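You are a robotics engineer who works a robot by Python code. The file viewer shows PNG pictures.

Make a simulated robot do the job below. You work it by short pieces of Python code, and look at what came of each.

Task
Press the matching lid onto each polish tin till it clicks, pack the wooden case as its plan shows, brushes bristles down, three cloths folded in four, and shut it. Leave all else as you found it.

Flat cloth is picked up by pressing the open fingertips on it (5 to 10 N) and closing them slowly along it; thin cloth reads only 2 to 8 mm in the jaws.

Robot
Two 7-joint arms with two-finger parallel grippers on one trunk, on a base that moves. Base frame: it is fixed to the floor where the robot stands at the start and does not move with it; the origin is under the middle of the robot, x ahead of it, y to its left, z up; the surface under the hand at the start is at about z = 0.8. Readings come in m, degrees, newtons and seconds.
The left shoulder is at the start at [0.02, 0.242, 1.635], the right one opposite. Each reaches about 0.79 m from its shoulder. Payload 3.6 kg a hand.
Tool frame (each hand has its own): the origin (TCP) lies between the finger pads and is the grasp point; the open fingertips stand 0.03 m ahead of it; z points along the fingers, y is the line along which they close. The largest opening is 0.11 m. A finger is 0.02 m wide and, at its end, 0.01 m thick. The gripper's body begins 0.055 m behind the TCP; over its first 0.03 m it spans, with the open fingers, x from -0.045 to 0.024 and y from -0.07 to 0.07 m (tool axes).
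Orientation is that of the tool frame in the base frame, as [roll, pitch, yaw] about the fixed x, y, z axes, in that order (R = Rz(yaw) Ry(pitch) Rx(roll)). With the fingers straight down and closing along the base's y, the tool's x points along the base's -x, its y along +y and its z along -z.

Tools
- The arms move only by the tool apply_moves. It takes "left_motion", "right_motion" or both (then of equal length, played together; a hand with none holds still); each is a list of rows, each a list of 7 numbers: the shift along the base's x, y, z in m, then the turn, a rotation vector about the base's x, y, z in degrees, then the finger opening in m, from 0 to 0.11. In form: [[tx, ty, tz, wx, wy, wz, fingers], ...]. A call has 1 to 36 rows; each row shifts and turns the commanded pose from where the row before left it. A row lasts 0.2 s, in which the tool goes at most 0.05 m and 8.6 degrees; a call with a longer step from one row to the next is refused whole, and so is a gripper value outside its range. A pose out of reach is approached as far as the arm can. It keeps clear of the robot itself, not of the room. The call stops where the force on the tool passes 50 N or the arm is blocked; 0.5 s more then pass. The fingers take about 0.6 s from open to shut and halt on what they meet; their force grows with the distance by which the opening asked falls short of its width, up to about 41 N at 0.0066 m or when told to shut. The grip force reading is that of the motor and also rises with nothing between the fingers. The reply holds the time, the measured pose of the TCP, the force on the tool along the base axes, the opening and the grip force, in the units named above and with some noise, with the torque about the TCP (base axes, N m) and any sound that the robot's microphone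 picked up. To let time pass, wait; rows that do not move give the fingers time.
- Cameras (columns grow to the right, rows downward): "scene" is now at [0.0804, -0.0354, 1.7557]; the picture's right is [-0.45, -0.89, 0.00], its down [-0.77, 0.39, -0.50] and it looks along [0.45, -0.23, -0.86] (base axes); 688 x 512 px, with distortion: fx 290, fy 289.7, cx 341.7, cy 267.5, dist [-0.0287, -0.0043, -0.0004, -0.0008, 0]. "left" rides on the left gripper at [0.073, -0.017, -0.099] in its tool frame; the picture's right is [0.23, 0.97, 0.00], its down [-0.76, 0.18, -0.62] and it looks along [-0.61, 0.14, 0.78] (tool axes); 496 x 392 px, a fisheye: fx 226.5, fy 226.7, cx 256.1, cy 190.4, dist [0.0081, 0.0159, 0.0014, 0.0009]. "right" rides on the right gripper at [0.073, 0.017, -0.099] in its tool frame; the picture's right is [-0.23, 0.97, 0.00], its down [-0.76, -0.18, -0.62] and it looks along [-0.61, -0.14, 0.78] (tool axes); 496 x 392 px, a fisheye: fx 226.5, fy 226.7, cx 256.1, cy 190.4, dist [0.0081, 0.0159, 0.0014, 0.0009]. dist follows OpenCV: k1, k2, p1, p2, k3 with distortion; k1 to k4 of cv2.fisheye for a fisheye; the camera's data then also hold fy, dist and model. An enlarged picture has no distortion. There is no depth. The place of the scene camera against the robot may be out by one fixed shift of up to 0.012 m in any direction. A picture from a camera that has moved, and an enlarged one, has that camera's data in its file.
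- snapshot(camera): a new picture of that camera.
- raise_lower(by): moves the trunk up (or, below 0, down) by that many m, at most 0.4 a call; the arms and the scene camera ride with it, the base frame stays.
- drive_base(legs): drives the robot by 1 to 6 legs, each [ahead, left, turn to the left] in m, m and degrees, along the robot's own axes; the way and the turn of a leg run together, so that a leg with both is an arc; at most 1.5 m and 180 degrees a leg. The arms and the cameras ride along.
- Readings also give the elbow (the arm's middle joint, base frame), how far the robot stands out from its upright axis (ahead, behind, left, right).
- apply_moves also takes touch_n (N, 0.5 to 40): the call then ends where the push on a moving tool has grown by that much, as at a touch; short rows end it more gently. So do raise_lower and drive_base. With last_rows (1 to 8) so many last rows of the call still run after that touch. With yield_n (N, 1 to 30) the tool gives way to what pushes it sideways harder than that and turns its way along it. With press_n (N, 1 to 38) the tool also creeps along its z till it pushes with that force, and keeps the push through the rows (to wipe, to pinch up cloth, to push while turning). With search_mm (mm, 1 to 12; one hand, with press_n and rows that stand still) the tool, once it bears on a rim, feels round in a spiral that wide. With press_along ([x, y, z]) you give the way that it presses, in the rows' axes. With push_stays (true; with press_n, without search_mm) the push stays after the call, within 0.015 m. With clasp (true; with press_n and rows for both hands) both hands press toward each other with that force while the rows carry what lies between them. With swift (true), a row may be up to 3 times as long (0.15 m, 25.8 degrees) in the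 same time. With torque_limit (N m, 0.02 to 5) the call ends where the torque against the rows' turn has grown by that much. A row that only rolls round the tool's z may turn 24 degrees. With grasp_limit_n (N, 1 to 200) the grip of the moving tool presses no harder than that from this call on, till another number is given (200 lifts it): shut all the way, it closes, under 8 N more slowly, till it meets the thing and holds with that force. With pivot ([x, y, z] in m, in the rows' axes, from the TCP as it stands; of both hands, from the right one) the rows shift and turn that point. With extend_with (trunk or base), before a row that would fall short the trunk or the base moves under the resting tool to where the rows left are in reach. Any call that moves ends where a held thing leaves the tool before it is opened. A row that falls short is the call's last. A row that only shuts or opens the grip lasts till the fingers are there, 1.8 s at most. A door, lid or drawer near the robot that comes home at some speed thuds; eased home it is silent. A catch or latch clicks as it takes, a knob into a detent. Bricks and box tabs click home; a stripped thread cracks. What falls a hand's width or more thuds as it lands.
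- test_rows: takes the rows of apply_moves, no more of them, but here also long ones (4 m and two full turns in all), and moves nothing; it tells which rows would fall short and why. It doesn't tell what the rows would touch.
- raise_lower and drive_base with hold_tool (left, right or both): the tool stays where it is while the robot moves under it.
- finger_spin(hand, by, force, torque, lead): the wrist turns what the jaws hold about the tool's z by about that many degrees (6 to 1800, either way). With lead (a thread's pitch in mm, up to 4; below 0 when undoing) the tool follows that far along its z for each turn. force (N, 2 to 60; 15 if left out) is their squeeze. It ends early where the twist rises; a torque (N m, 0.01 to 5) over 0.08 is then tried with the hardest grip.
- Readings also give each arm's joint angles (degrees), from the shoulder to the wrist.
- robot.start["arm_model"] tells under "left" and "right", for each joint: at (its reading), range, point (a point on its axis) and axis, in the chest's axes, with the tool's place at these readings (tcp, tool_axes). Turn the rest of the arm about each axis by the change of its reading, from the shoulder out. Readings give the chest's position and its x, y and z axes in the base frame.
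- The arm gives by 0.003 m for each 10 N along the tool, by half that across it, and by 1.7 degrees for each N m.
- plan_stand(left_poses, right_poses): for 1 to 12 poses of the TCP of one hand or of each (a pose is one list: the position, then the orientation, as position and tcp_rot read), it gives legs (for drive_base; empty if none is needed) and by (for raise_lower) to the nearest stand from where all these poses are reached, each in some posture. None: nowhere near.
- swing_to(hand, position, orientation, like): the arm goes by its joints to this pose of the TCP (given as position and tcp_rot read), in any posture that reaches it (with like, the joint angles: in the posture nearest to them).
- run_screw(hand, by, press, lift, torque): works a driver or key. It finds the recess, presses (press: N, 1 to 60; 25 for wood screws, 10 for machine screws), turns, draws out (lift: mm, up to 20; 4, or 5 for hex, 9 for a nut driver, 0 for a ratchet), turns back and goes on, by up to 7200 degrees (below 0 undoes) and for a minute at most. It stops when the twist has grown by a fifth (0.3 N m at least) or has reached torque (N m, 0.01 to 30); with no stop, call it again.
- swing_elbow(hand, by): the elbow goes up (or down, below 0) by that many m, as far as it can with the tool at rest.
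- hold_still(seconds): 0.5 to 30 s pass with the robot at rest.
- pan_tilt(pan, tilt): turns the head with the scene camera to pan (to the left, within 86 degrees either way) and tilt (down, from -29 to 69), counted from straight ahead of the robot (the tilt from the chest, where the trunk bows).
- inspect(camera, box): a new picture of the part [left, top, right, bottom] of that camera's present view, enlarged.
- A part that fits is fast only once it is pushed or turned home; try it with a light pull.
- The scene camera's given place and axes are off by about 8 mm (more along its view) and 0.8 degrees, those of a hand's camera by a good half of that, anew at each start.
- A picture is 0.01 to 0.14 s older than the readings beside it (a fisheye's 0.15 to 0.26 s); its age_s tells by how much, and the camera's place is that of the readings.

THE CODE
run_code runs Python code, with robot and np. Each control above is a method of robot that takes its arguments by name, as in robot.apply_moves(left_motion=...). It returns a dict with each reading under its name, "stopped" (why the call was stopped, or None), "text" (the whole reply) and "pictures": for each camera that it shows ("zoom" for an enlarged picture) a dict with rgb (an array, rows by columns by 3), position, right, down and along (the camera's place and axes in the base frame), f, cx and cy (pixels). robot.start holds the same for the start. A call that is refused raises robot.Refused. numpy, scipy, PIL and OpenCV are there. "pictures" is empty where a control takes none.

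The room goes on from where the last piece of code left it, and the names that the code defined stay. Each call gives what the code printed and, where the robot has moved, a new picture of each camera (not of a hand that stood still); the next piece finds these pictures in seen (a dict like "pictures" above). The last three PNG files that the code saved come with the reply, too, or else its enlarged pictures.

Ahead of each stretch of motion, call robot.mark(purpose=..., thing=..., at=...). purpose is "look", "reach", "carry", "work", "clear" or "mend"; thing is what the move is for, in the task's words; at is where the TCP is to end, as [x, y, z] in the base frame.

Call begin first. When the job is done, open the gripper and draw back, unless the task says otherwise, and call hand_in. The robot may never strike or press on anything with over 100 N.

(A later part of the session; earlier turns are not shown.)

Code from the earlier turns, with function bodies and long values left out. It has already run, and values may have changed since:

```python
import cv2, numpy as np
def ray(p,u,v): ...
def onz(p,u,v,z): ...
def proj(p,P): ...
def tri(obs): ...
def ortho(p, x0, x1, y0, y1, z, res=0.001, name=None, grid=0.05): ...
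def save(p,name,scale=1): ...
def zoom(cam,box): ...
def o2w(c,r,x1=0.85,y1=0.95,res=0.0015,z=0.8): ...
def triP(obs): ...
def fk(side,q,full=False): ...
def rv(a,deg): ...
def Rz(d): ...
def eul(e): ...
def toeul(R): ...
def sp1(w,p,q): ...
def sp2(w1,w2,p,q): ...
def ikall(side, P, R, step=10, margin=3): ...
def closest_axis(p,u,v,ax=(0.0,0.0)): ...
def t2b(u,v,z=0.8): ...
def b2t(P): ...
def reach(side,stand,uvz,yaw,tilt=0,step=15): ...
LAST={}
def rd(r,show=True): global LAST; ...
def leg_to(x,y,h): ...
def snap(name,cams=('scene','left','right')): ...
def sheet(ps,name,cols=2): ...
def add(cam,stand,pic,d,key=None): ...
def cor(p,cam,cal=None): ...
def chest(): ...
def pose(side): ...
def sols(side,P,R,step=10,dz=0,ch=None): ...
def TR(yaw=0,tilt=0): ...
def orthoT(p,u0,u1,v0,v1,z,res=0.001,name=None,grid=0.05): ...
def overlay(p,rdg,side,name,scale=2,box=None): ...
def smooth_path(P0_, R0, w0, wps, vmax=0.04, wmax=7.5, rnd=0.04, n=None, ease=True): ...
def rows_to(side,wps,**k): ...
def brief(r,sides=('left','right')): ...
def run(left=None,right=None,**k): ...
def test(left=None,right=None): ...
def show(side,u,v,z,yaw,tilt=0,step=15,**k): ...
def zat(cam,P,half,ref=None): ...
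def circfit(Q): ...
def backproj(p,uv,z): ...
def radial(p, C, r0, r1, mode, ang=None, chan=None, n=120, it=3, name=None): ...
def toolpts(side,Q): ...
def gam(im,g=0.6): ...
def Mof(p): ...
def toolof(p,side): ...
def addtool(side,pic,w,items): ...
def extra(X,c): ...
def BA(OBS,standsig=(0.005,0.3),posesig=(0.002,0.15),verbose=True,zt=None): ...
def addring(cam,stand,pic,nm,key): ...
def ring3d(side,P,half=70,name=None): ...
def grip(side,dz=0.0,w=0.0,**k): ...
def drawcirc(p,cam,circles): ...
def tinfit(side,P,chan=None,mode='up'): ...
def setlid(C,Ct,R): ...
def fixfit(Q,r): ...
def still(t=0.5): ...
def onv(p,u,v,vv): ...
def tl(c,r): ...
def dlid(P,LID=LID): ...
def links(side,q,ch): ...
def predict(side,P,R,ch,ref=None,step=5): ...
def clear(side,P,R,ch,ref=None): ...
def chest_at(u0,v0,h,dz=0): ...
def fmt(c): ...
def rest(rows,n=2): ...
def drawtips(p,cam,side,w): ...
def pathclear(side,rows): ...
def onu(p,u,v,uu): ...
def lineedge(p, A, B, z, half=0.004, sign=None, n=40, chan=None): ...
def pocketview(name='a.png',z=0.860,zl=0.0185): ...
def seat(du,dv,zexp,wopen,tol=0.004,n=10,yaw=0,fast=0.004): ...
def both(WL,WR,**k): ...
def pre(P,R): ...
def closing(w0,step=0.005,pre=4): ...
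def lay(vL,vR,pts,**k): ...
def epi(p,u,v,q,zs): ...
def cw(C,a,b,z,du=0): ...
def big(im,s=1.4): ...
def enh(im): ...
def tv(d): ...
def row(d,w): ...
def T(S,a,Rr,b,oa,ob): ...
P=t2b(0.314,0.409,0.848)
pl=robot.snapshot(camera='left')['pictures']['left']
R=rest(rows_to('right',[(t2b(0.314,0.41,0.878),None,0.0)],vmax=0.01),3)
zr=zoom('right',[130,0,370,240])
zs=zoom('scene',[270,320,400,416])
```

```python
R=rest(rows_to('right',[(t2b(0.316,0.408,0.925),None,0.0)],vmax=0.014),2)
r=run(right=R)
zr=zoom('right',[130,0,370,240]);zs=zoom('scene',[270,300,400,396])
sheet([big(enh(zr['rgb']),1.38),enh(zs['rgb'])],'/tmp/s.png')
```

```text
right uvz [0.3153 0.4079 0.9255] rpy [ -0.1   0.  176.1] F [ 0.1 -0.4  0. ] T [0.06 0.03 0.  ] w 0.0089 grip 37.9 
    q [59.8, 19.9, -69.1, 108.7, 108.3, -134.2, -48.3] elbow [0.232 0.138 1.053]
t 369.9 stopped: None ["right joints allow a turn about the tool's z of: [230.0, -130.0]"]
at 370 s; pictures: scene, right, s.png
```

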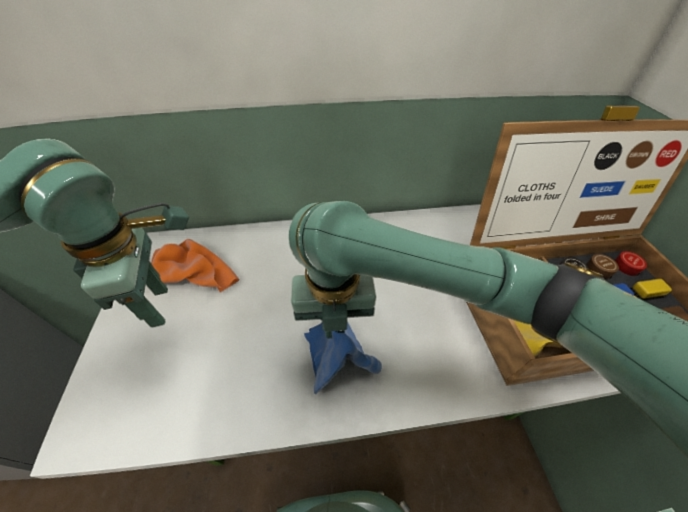

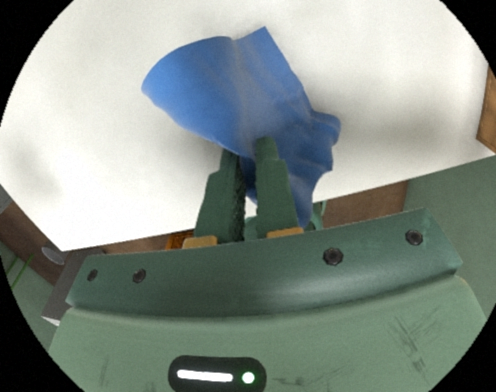

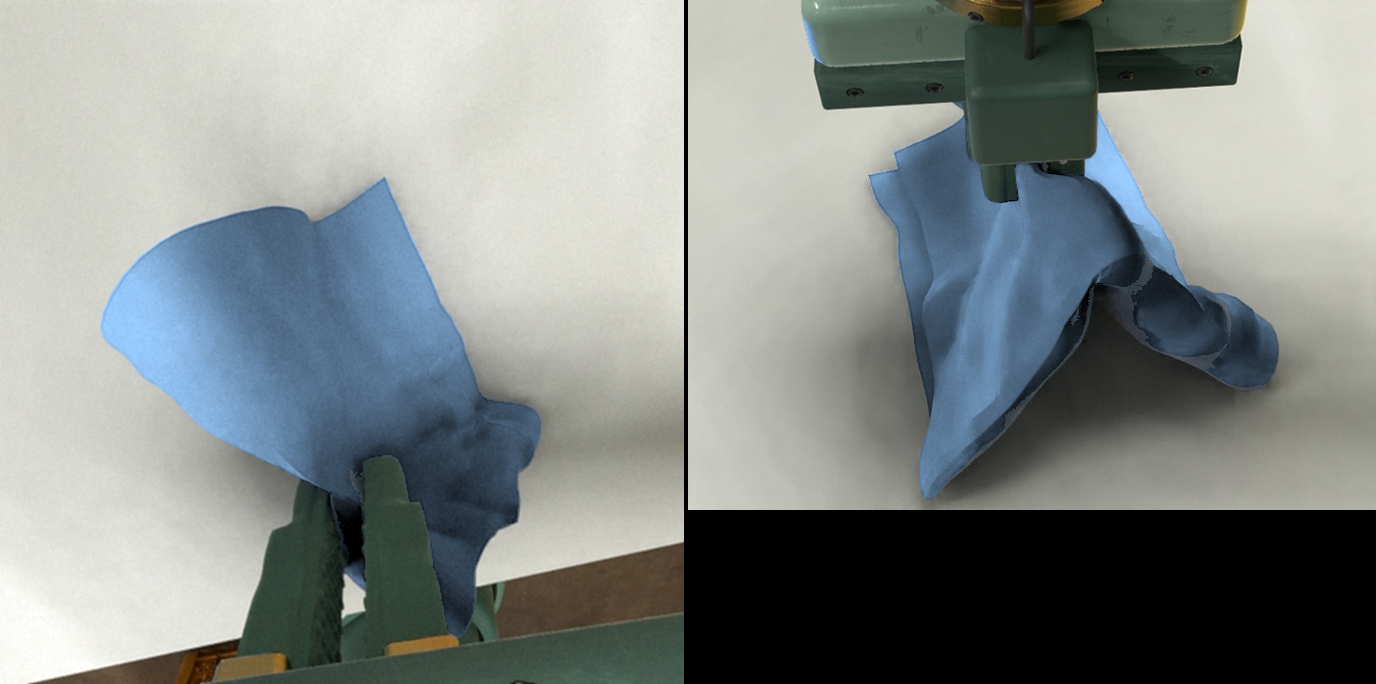

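```python
robot.mark(purpose='carry',thing='blue cloth',at=list(map(float,t2b(0.28,0.01,1.05))))
R=rest(rows_to('right',[(t2b(0.315,0.405,0.99),TR(176),0.0),(t2b(0.305,0.27,1.05),TR(115),0.0)],vmax=0.022,rnd=0.04),4)
print(pathclear('right',R).min(0))
if test(right=R): r=run(right=R)
zr=zoom('right',[130,0,370,240]);zs=zat('scene',t2b(0.305,0.27,0.97),60)
sheet([big(enh(zr['rgb']),1.38),enh(zs['rgb'])],'/tmp/s.png')
```

```text
min clear lid/back/right [0.171 0.321 0.311] rows [11  0 12] unreach 0
[0.171 0.321 0.311]
TEST: every row is in reach
right uvz [0.3058 0.27   1.0495] rpy [  0.    0.1 114.7] F [ 0.3 -0.3 -0.1] T [ 0.04  0.05 -0.01] w 0.0083 grip 35.5 
    q [86.4, 49.0, -75.4, 125.7, 131.6, -123.5, 4.1] elbow [0.207 0.002 1.193]
t 373.5 stopped: None ["right joints allow a turn about the tool's z of: [200.0, -200.0]"]
at 374 s; pictures: scene, right, s.png
```

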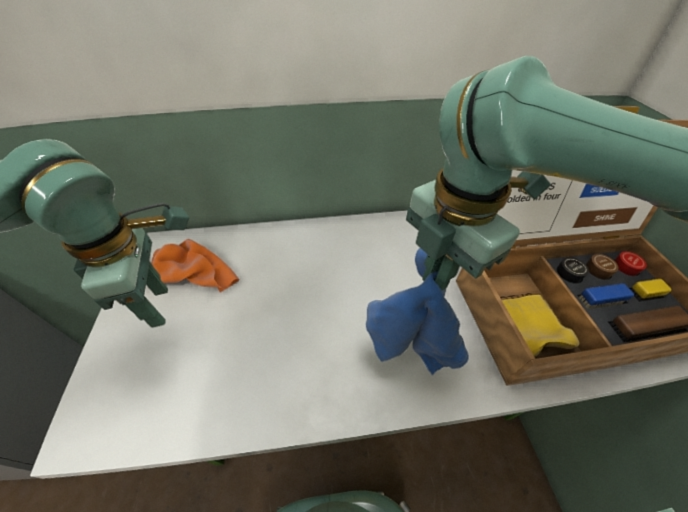

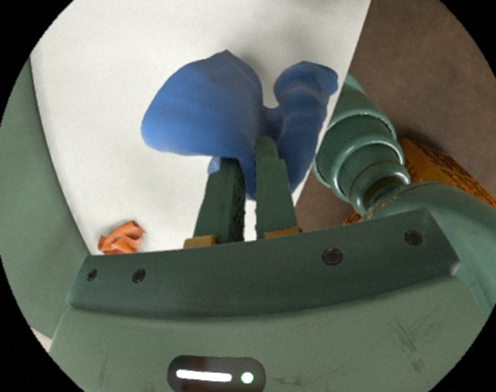

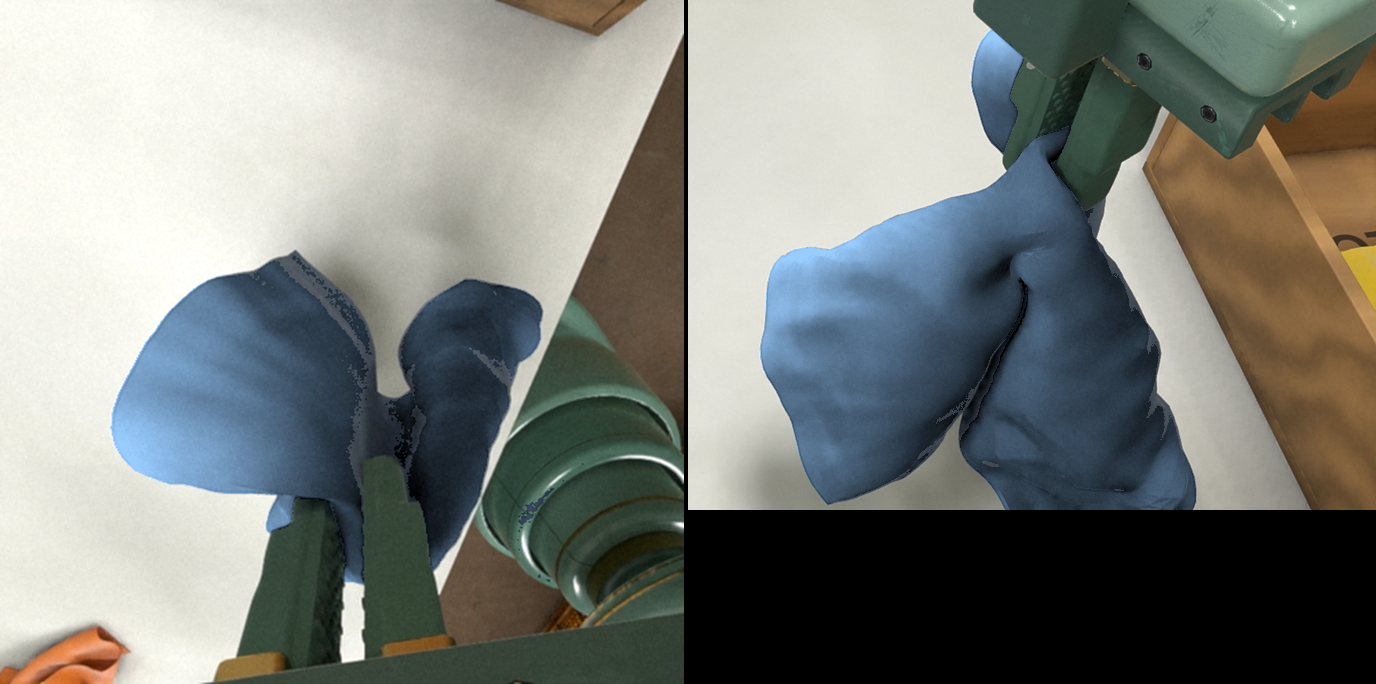

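```python
r=still(1.0)
zs=zoom('scene',[335,240,505,385]);zr=zoom('right',[125,25,355,230])
sheet([big(gam(zs['rgb'],0.55),1.5),big(gam(zr['rgb'],0.6),1.5)],'/tmp/s.png',cols=1)
print(LAST['right_width'],zs['rgb'].shape,zr['rgb'].shape)
```

```text
0.0083 (510, 688, 3) (496, 496, 3)
at 375 s; pictures: scene, s.png
```

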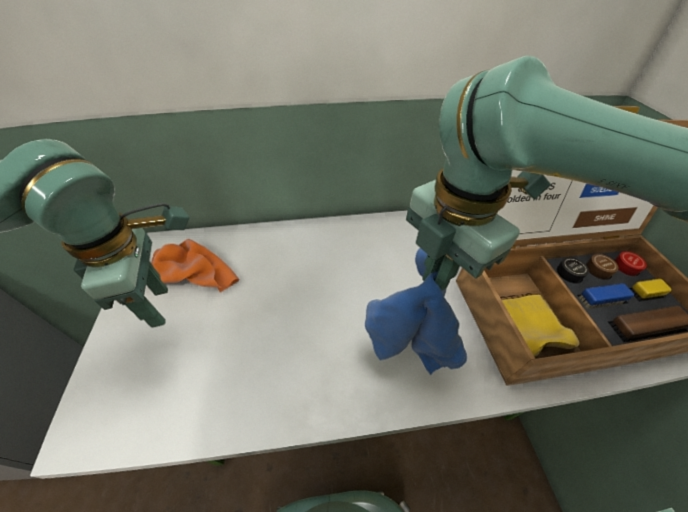

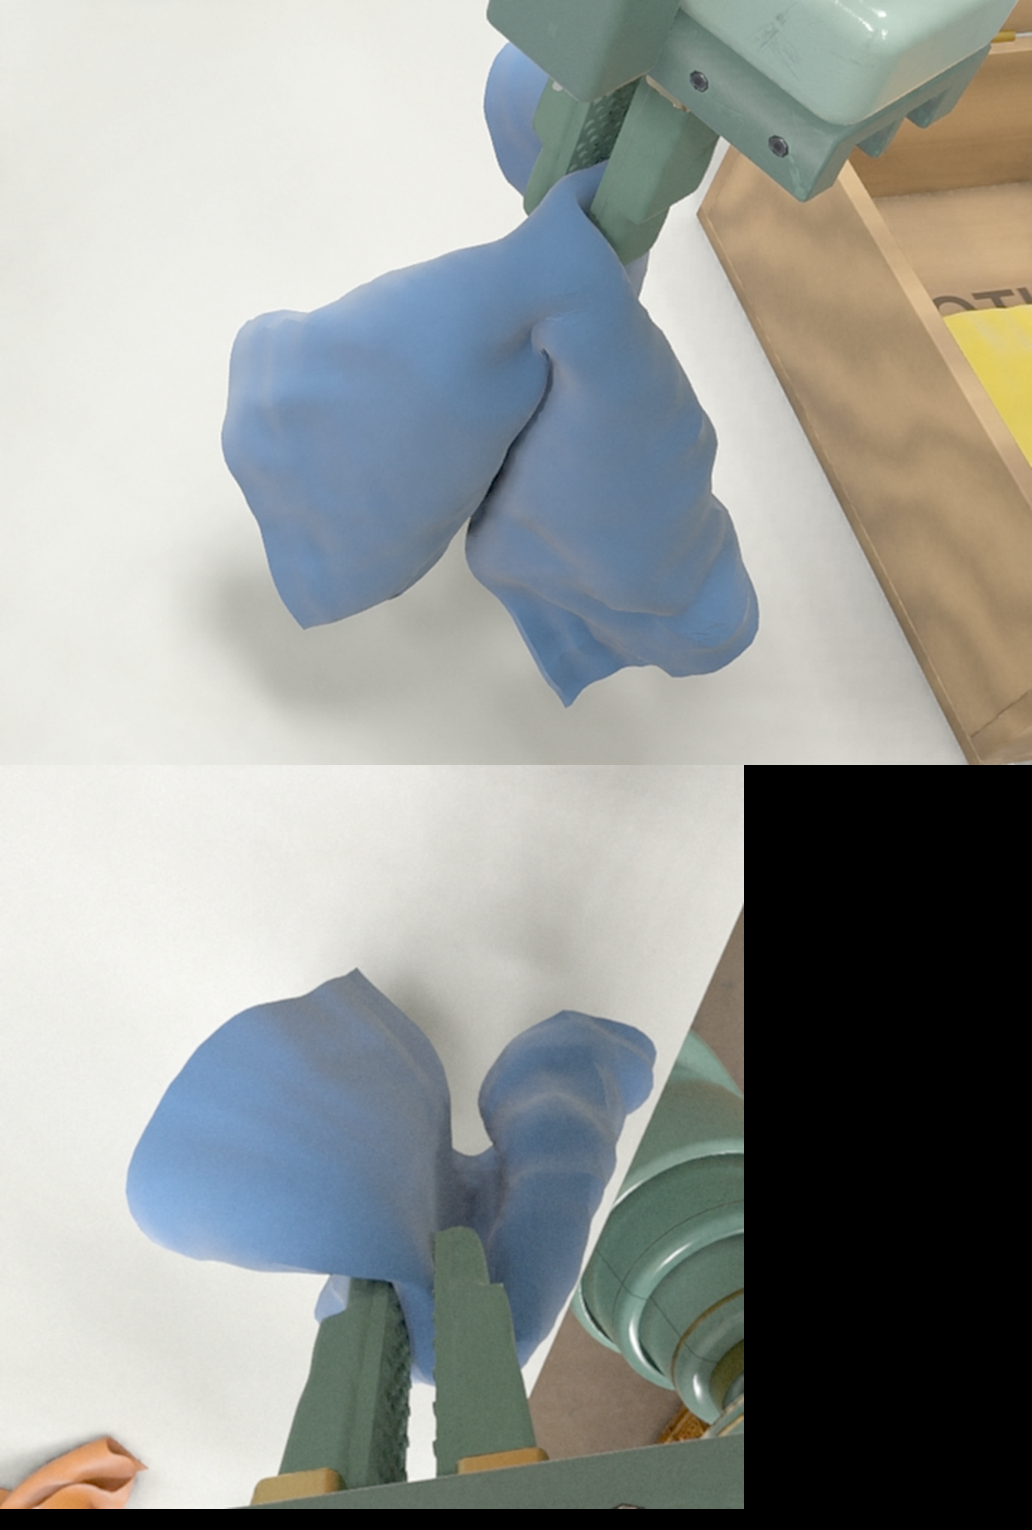

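```python
S,Rr=cor(zs,'scene'),cor(zr,'right')
sp={'A':(305,628),'B':(568,707),'A2':(228,440),'A3':(262,315),'valley':(545,350),'B2':(755,620),'lobe1':(487,100)}
rp={'c':(356,970),'l1':(128,1190),'bit':(317,1315),'b1':(567,1011),'b2':(654,1050),'val':(470,1155)}
for k,a in sp.items():
    out=[]
    for j,b in rp.items():
        X,res=tri([(S,a[0]/1.5,a[1]/1.5),(Rr,b[0]/1.5,(b[1]-765)/1.5)])
        if res[0]<0.006: out.append((j,b2t(X).round(3).tolist(),round(res[0],4)))
    print(k,out)
    print('    ',[b2t(onz(S,a[0]/1.5,a[1]/1.5,z)).round(3).tolist() for z in (0.86,0.89,0.92,0.95)])
tip=pose('right')[0]-[0,0,0.03]
for k in ('A','B'):
    a=sp[k]
    print(k,[(z,round(np.linalg.norm(onz(S,a[0]/1.5,a[1]/1.5,z)-tip),3)) for z in np.arange(0.84,1.0,0.02).round(2)])
for j,b in rp.items():
    print(j,[(b2t(onz(Rr,b[0]/1.5,(b[1]-765)/1.5,z)).round(3).tolist(),round(np.linalg.norm(onz(Rr,b[0]/1.5,(b[1]-765)/1.5,z)-tip),3)) for z in (0.88,0.92,0.96,1.0)])
```

```text
A []
     [[0.268, 0.34, 0.86], [0.256, 0.346, 0.89], [0.244, 0.352, 0.92], [0.232, 0.358, 0.95]]
B []
     [[0.232, 0.264, 0.86], [0.222, 0.275, 0.89], [0.213, 0.285, 0.92], [0.203, 0.296, 0.95]]
A2 []
     [[0.339, 0.352, 0.86], [0.323, 0.357, 0.89], [0.306, 0.362, 0.92], [0.29, 0.368, 0.95]]
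A3 [('bit', [0.34, 0.347, 0.938], np.float64(0.0013))]
     [[0.39, 0.33, 0.86], [0.37, 0.336, 0.89], [0.351, 0.343, 0.92], [0.331, 0.349, 0.95]]
valley []
     [[0.361, 0.228, 0.86], [0.343, 0.241, 0.89], [0.325, 0.254, 0.92], [0.307, 0.267, 0.95]]
B2 [('b2', [0.231, 0.221, 0.914], np.float64(0.0004))]
     [[0.251, 0.194, 0.86], [0.24, 0.209, 0.89], [0.229, 0.224, 0.92], [0.218, 0.239, 0.95]]
lobe1 [('bit', [0.336, 0.288, 1.027], np.float64(0.0057))]
     [[0.485, 0.212, 0.86], [0.46, 0.226, 0.89], [0.434, 0.24, 0.92], [0.408, 0.254, 0.95]]
A [(np.float64(0.84), np.float64(0.194)), (np.float64(0.86), np.float64(0.178)), (np.float64(0.88), np.float64(0.164)), (np.float64(0.9), np.float64(0.153)), (np.float64(0.92), np.float64(0.143)), (np.float64(0.94), np.float64(0.136)), (np.float64(0.96), np.float64(0.133)), (np.float64(0.98), np.float64(0.133)), (np.float64(1.0), np.float64(0.137))]
B [(np.float64(0.84), np.float64(0.192)), (np.float64(0.86), np.float64(0.176)), (np.float64(0.88), np.float64(0.161)), (np.float64(0.9), np.float64(0.148)), (np.float64(0.92), np.float64(0.137)), (np.float64(0.94), np.float64(0.129)), (np.float64(0.96), np.float64(0.125)), (np.float64(0.98), np.float64(0.125)), (np.float64(1.0), np.float64(0.128))]
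c [([0.345, 0.222, 0.88], np.float64(0.153)), ([0.341, 0.219, 0.92], np.float64(0.117)), ([0.337, 0.216, 0.96], np.float64(0.086)), ([0.332, 0.213, 1.0], np.float64(0.066))]
l1 [([0.445, 0.334, 0.88], np.float64(0.207)), ([0.426, 0.314, 0.92], np.float64(0.162)), ([0.406, 0.293, 0.96], np.float64(0.119)), ([0.387, 0.273, 1.0], np.float64(0.083))]
bit [([0.348, 0.39, 0.88], np.float64(0.189)), ([0.343, 0.361, 0.92], np.float64(0.14)), ([0.339, 0.332, 0.96], np.float64(0.092)), ([0.334, 0.304, 1.0], np.float64(0.048))]
b1 [([0.259, 0.218, 0.88], np.float64(0.156)), ([0.268, 0.215, 0.92], np.float64(0.12)), ([0.277, 0.213, 0.96], np.float64(0.087)), ([0.286, 0.211, 1.0], np.float64(0.066))]
b2 [([0.218, 0.223, 0.88], np.float64(0.171)), ([0.233, 0.22, 0.92], np.float64(0.133)), ([0.248, 0.217, 0.96], np.float64(0.098)), ([0.264, 0.214, 1.0], np.float64(0.073))]
val [([0.284, 0.282, 0.88], np.float64(0.142)), ([0.289, 0.27, 0.92], np.float64(0.101)), ([0.294, 0.258, 0.96], np.float64(0.062)), ([0.299, 0.245, 1.0], np.float64(0.032))]
at 375 s; pictures: none, as the robot has not moved
```

```python
V1=dict(S=S,P=pose('right')[0].copy(),R=pose('right')[1].copy())
robot.mark(purpose='mend',thing='blue cloth (back over the table)',at=list(map(float,t2b(0.37,0.42,1.05))))
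R=rest(rows_to('right',[(t2b(0.37,0.42,1.05),TR(165),0.0)],vmax=0.022),5)
if test(right=R): r=run(right=R)
zs2=zat('scene',t2b(0.35,0.42,0.94),60);zr2=zoom('right',[125,25,355,230])
sheet([big(gam(zs2['rgb'],0.55),1.5),big(gam(zr2['rgb'],0.6),1.5)],'/tmp/s.png',cols=1)
```

```text
TEST: every row is in reach
right uvz [0.3697 0.4195 1.05  ] rpy [  0.    0.  164.9] F [ 0.2 -0.3 -0.1] T [ 0.05  0.03 -0.01] w 0.0086 grip 37.8 
    q [82.4, 16.8, -69.9, 98.7, 130.2, -137.0, -35.3] elbow [0.283 0.155 1.16 ]
t 378.1 stopped: None ["right joints allow a turn about the tool's z of: [270.0, -150.0]"]
at 378 s; pictures: scene, right, s.png
```

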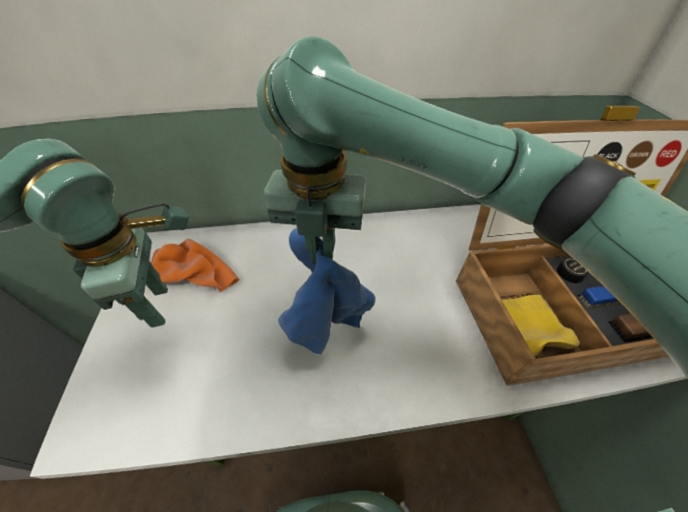

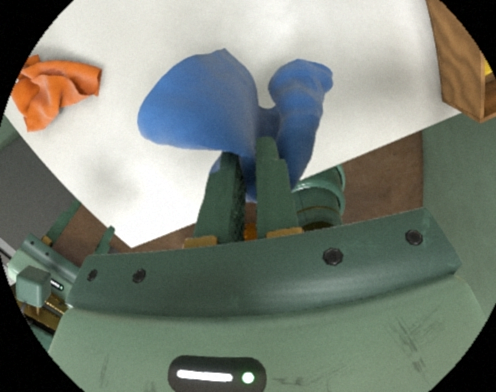

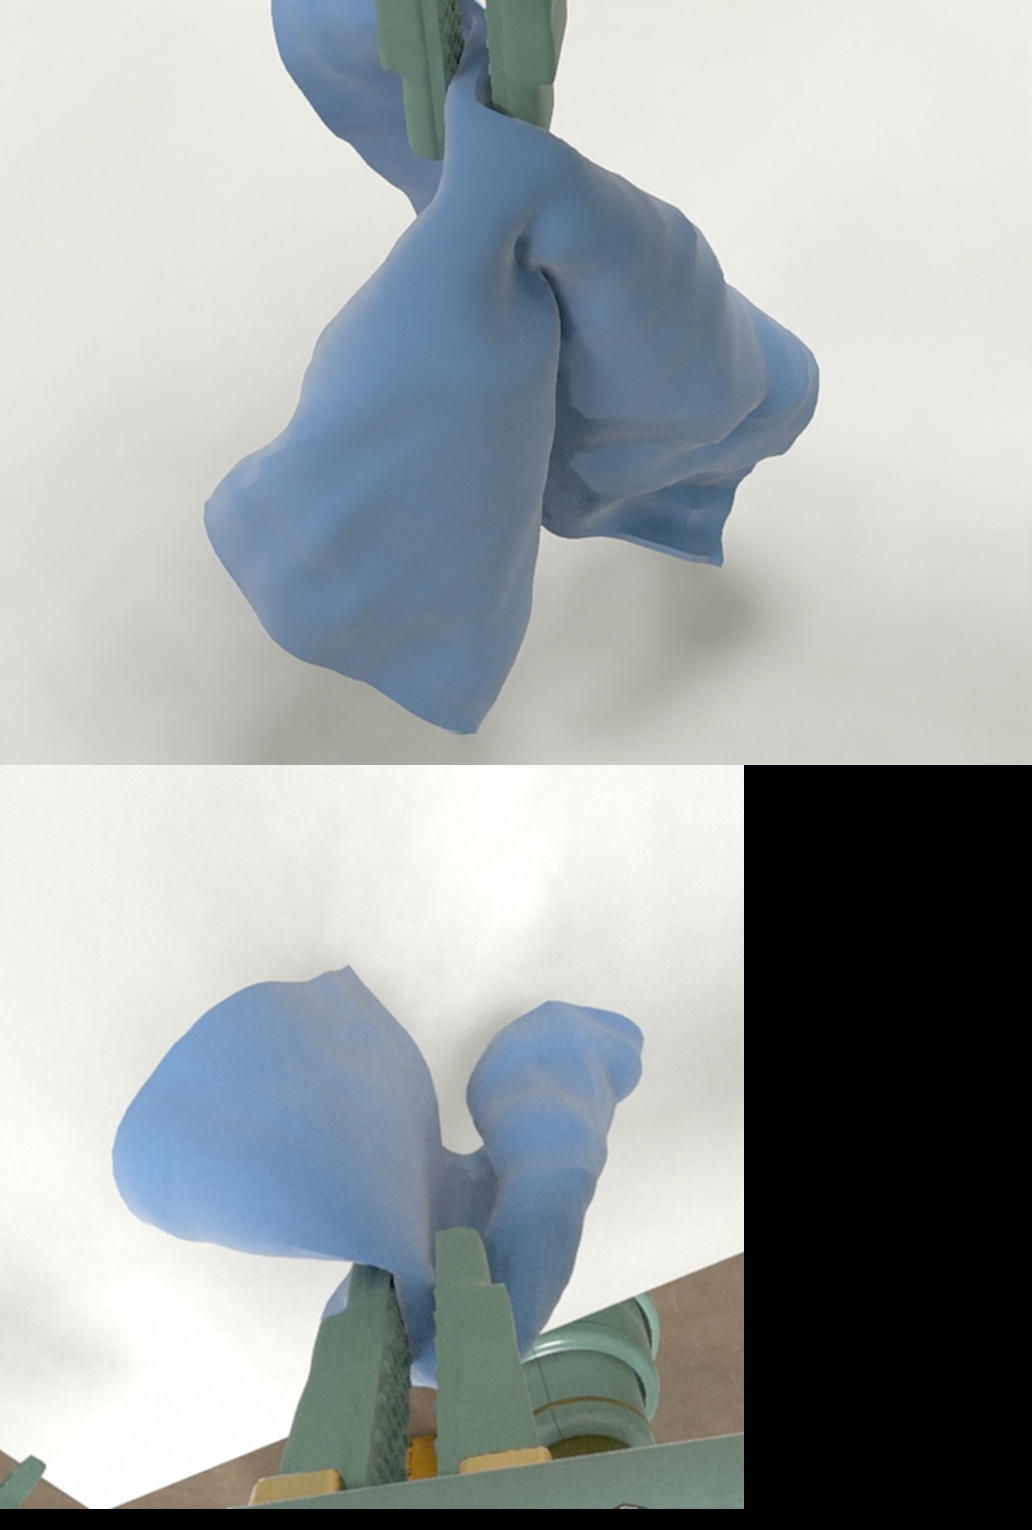

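```python
P2,Rm2=pose('right')
def xfer(cam,P1,R1,P2,R2):
    M=R2@R1.T;q=dict(cam);q['position']=P2+M@(np.array(cam['position'])-P1)
    for k in('right','down','along'): q[k]=M@np.array(cam[k])
    return q
Sa=xfer(V1['S'],V1['P'],V1['R'],P2,Rm2);Sb=cor(zs2,'scene');tip=P2-[0,0,0.03]
for k,a,b in [('A',(305,628),(472,733)),('B',(568,707),(721,566)),('A2',(228,440),(205,512)),('B2',(755,620),(818,380)),('valley',(545,350),(535,265))]:
    X,res=tri([(Sa,a[0]/1.5,a[1]/1.5),(Sb,b[0]/1.5,b[1]/1.5)]);print(k,b2t(X).round(3),res.round(4),'dist',round(np.linalg.norm(X-tip),3))
```

```text
A [0.304 0.441 0.833] [0.0007 0.0007] dist 0.2
B [0.344 0.36  0.833] [0.0032 0.0032] dist 0.198
A2 [0.309 0.488 0.933] [0.0178 0.0178] dist 0.126
B2 [0.377 0.33  0.886] [0.001 0.001] dist 0.162
valley [0.35  0.413 0.986] [0.0014 0.0014] dist 0.04
at 378 s; pictures: none, as the robot has not moved
```

```python
robot.mark(purpose='mend',thing='blue cloth (lay it down with two corners exposed)',at=list(map(float,t2b(0.49,0.385,0.86))))
R=rest(rows_to('right',[(t2b(0.335,0.41,1.022),TR(160),0.0),(t2b(0.37,0.405,0.97),None,0.0),(t2b(0.435,0.395,0.91),None,0.0),(t2b(0.49,0.385,0.858),TR(160),0.0)],vmax=0.022,rnd=0.02),3)
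if test(right=R):
    r=run(right=R)
    z2=zoom('scene',[250,240,450,388]);save(z2,'/tmp/z.png')
    q=cor(z2,'scene');q['rgb']=enh(q['rgb'])
    orthoT(q,0.22,0.54,0.22,0.58,0.802,res=0.0004,name='/tmp/o_s.png',grid=0.02)
```

```text
TEST: every row is in reach
right uvz [0.4901 0.3851 0.8578] rpy [  0.    0.  160.3] F [ 0.  -0.2  0.2] T [0.03 0.04 0.  ] w 0.0086 grip 38.1 
    q [62.7, 4.2, -56.5, 53.6, 81.4, -110.5, -85.7] elbow [0.252 0.221 1.065]
t 381.8 stopped: None ["right joints allow a turn about the tool's z of: [280.0, -80.0]"]
at 382 s; pictures: scene, right, z.png, o_s.png
```

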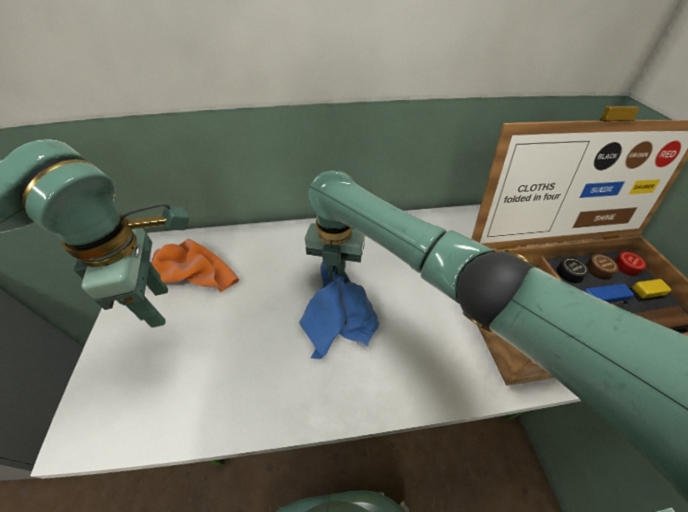

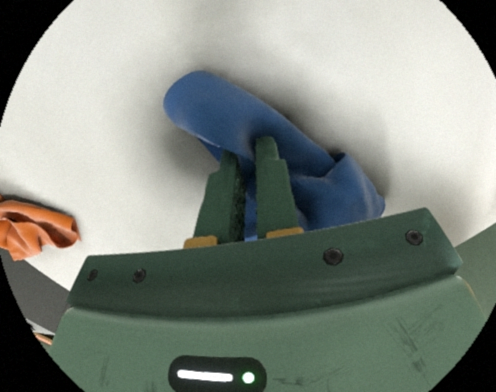

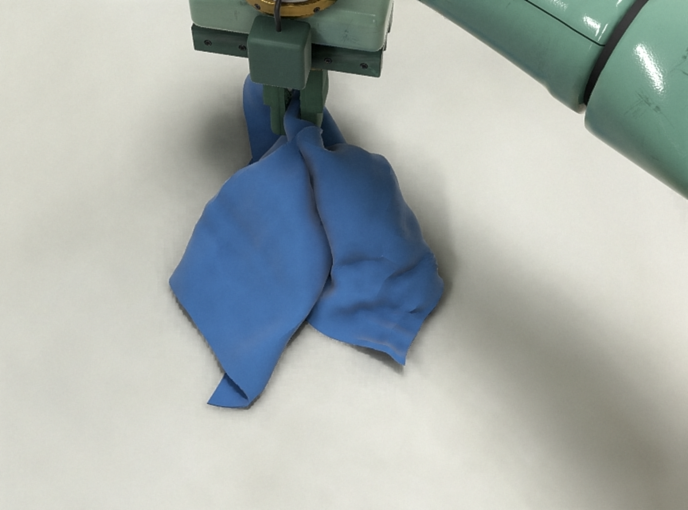

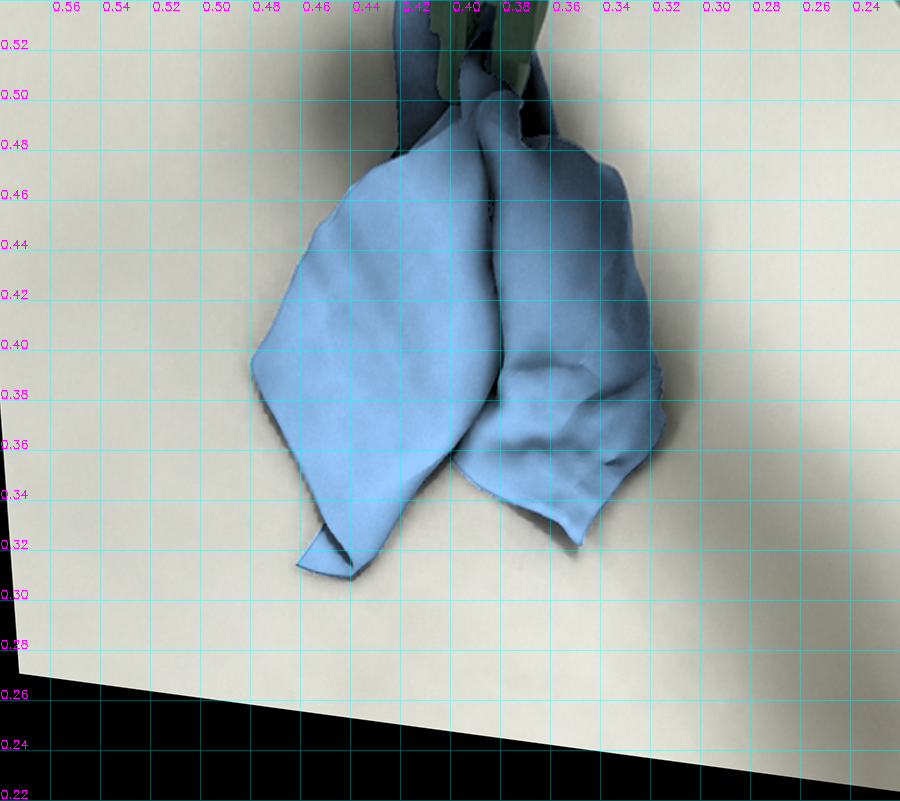

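```python
robot.mark(purpose='mend',thing='blue cloth (left corner)',at=list(map(float,t2b(0.341,0.438,0.839))))
PR1=pose('right')[0]
L,R=both([(t2b(0.345,0.50,0.92),TR(92),0.05),(t2b(0.341,0.44,0.885),TR(90),0.05),(t2b(0.341,0.438,0.839),TR(90),0.05)],
         [(PR1+[0,0,0.002],None,0.04),(PR1+[0,0,0.06],None,0.05),(t2b(0.38,0.25,0.93),TR(92),0.05)],vmax=0.028,rnd=0.02)
R=[[0,0,0,0,0,0,0.04]]+R;L=[[0,0,0,0,0,0,0.05]]+L
R=[r_[:6]+[max(r_[6],0.04)] for r_ in R]
ok=test(left=L,right=R);print(len(L),pathclear('right',R).min(0))
if ok:
    r=run(left=L,right=R)
    if r['stopped'] is None: r=run(left=closing(0.05,step=0.007,pre=3),press_n=7)
    zl=zoom('left',[140,0,360,200]);z2=zoom('scene',[250,240,450,388])
    sheet([big(enh(zl['rgb']),1.38),enh(z2['rgb'])],'/tmp/s.png')
```

```text
TEST: every row is in reach
min clear lid/back/right [0.091 0.151 0.325] rows [10  0 13] unreach 0
14 [0.091 0.151 0.325]
left uvz [0.3411 0.4377 0.8386] rpy [ 0.1  0.3 89.9] F [0.3 0.6 0.2] T [-0.08  0.04  0.01] w 0.0508 grip 0.1 
    q [79.6, 5.2, -105.6, 83.5, -130.6, 85.4, -31.8] elbow [0.279 0.703 1.127]
right uvz [0.3798 0.2503 0.9302] rpy [ 0.1  0.  92. ] F [ 0.2 -0.1  0.2] T [0.01 0.03 0.  ] w 0.0495 grip 0.0 
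    q [57.8, 40.6, -58.3, 105.3, 107.4, -125.5, 6.2] elbow [0.191 0.034 1.08 ]
t 385.3 stopped: None ["left joints allow a turn about the tool's z of: [150.0, -220.0]", "right joints allow a turn about the tool's z of: [170.0, -190.0]"]
left uvz [0.3407 0.4371 0.8323] rpy [ 0.5  0.1 89.7] F [0.4 1.4 6.9] T [ 0.   -0.02  0.  ] w 0.005 grip 9.0 
    q [78.9, 5.0, -106.0, 82.9, -131.1, 84.4, -31.6] elbow [0.279 0.701 1.123]
t 393.3 stopped: None ["left joints allow a turn about the tool's z of: [150.0, -220.0]"]
at 393 s; pictures: scene, right, left, s.png
```

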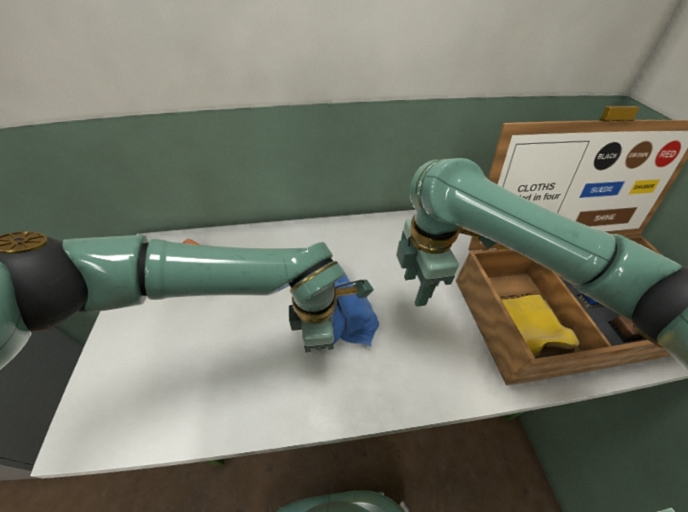

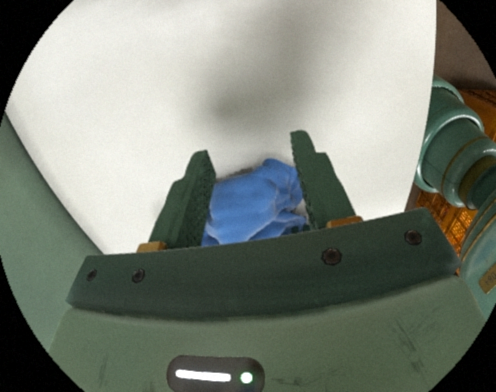

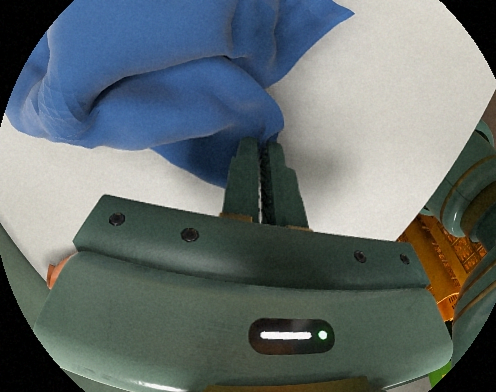

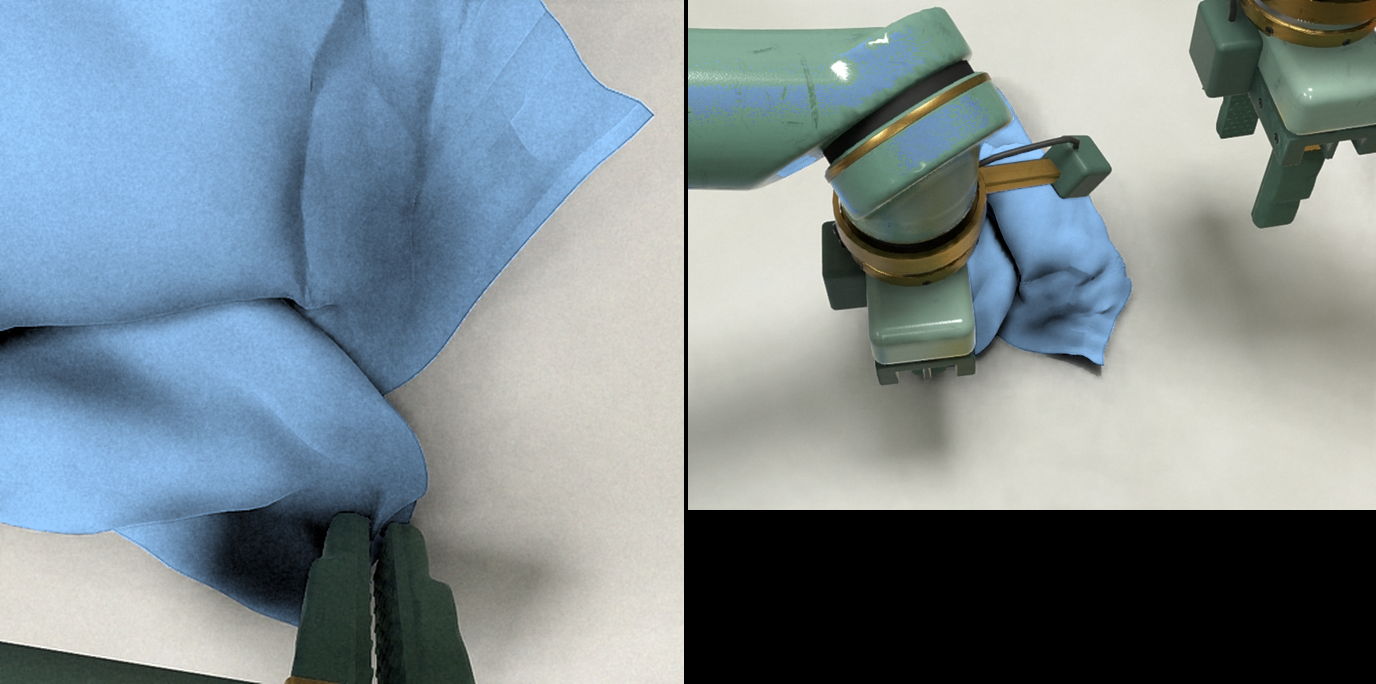

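```python
robot.mark(purpose='mend',thing='blue cloth (right corner)',at=list(map(float,t2b(0.355,0.352,0.843))))
L,R=both([(t2b(0.34,0.45,0.855),None,0.0),(t2b(0.335,0.535,0.856),TR(90),0.0)],
         [(t2b(0.365,0.31,0.905),None,0.05),(t2b(0.357,0.352,0.885),TR(90),0.05)],vmax=0.018,rnd=0.02)
L=rest(L,2);R=rest(R,2)
if test(left=L,right=R):
    r=run(left=L,right=R)
    zr=zoom('right',[140,20,360,220]);z2=zoom('scene',[250,240,450,388])
    sheet([big(enh(zr['rgb']),1.38),enh(z2['rgb'])],'/tmp/s.png')
    q=cor(zr,'right');q['rgb']=enh(q['rgb'])
    orthoT(q,0.26,0.46,0.26,0.46,0.808,res=0.0003,name='/tmp/o_r.png',grid=0.02)
```

```text
TEST: every row is in reach
left uvz [0.3353 0.535  0.8527] rpy [-0.4  0.  90.1] F [0.1 0.3 0.3] T [-0.06 -0.   -0.01] w 0.0026 grip 40.7 
    q [83.0, 22.7, -107.4, 99.8, -130.8, 83.6, -32.3] elbow [0.271 0.797 1.148]
right uvz [0.3576 0.3518 0.8841] rpy [-0.1 -0.1 89.7] F [ 0.3 -0.3  0.2] T [0.05 0.05 0.01] w 0.0495 grip 0.1 
    q [55.4, 26.3, -65.5, 101.5, 98.0, -123.9, 17.7] elbow [0.211 0.104 1.044]
t 395.5 stopped: None ["left joints allow a turn about the tool's z of: [150.0, -230.0]", "right joints allow a turn about the tool's z of: [150.0, -190.0]"]
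at 395 s; pictures: scene, right, left, s.png, o_r.png
```

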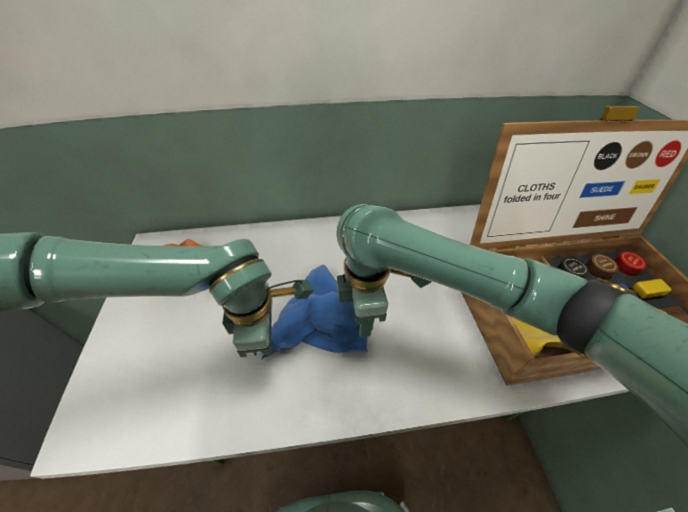

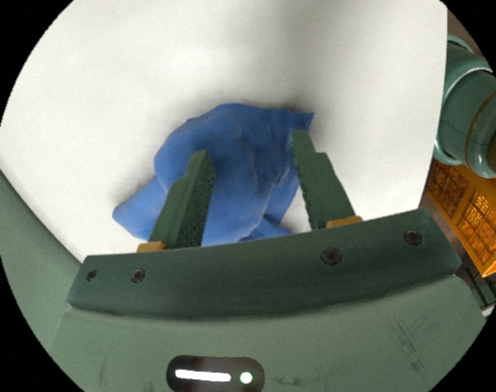

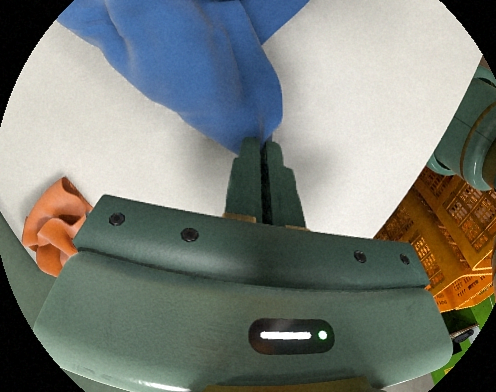

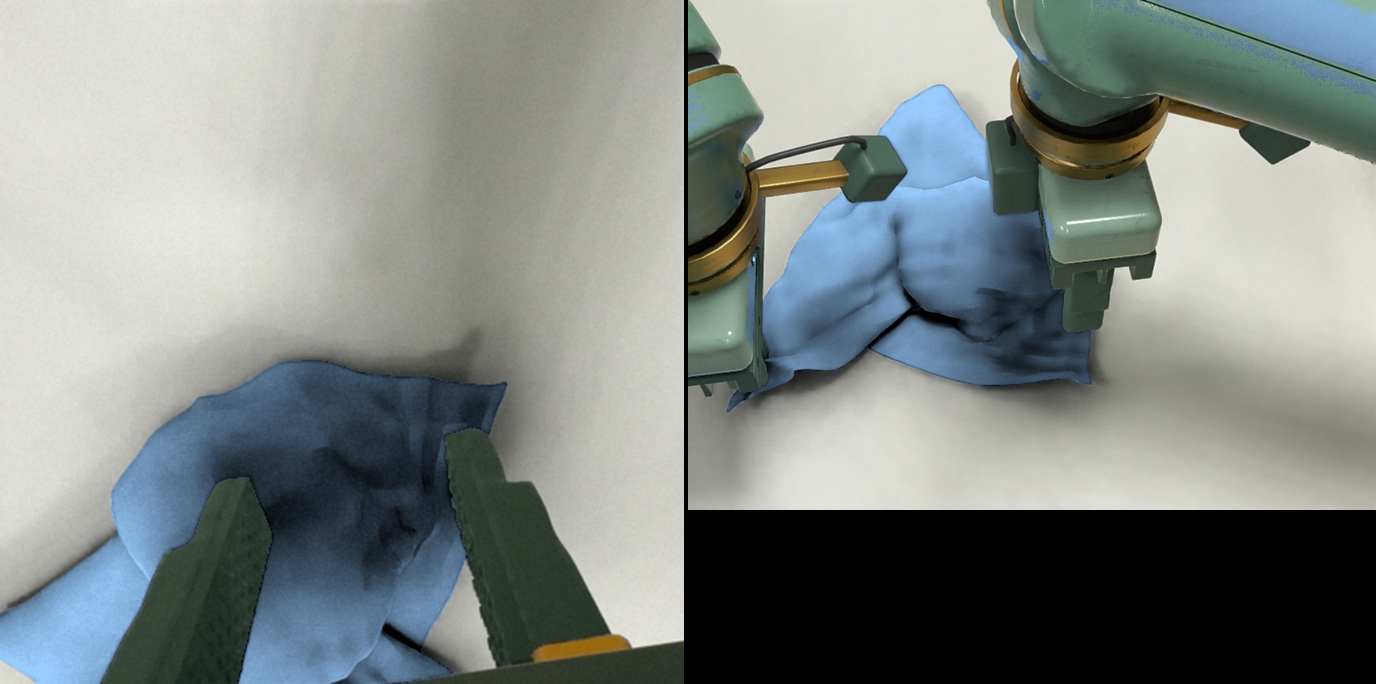

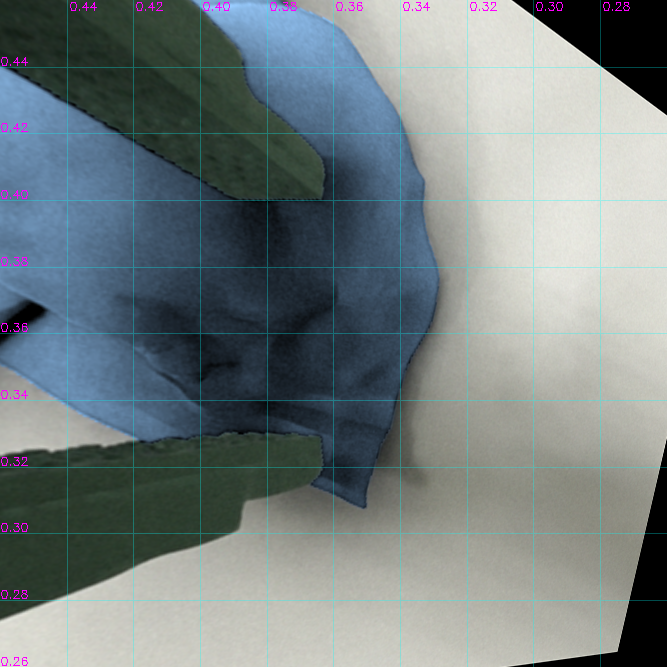

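```python
R=rows_to('right',[(t2b(0.349,0.360,0.843),TR(90),0.048)],vmax=0.018)
r=run(right=R)
r=run(right=closing(0.048,step=0.007,pre=3),press_n=7)
if LAST['right_width']>0.001:
    robot.mark(purpose='mend',thing='blue cloth (hang it open)',at=list(map(float,t2b(0.47,0.53,1.09))))
    L,R=both([(t2b(0.35,0.535,0.92),None,0.0),(t2b(0.47,0.53,1.095),TR(90),0.0)],
             [(t2b(0.36,0.352,0.92),None,0.0),(t2b(0.474,0.335,1.099),TR(90),0.0)],vmax=0.025,rnd=0.04)
    L=rest(L,4);R=rest(R,4)
    if test(left=L,right=R): r=run(left=L,right=R)
z2=zoom('scene',[200,140,440,318]);save(z2,'/tmp/z.png')
```

```text
right uvz [0.3483 0.36   0.8437] rpy [-0.1 -0.2 89.8] F [ 0.4 -0.1  0.2] T [0.03 0.07 0.  ] w 0.0495 grip 0.0 
    q [50.6, 24.4, -66.2, 98.5, 89.7, -118.7, 13.3] elbow [0.197 0.114 1.022]
t 396.6 stopped: None ["right joints allow a turn about the tool's z of: [160.0, -180.0]"]
right uvz [0.3488 0.3604 0.833 ] rpy [ 0.1 -0.1 90.3] F [ 0.3 -1.   6.6] T [0.02 0.05 0.01] w 0.003 grip 8.0 
    q [49.6, 24.0, -66.2, 97.2, 87.3, -116.7, 10.9] elbow [0.194 0.116 1.018]
t 404.6 stopped: None ["right joints allow a turn about the tool's z of: [160.0, -180.0]"]
TEST: every row is in reach
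left uvz [0.4699 0.5308 1.0956] rpy [ 0.   0.  90.1] F [0.1 0.  0.3] T [-0.06 -0.01 -0.01] w 0.0026 grip 40.5 
    q [110.0, 14.6, -100.8, 72.2, -108.8, 105.6, -67.4] elbow [0.284 0.754 1.293]
right uvz [0.4741 0.3351 1.096 ] rpy [ 0.1 -0.1 90. ] F [0.3 0.2 0. ] T [ 0.03  0.05 -0.01] w 0.0026 grip 7.5 
    q [89.0, 20.5, -65.7, 76.7, 131.5, -140.4, 16.9] elbow [0.284 0.135 1.198]
t 408.3 stopped: None ["left joints allow a turn about the tool's z of: [100.0, -260.0]", "right joints allow a turn about the tool's z of: [200.0, -200.0]"]
at 409 s; pictures: scene, right, left, z.png
```

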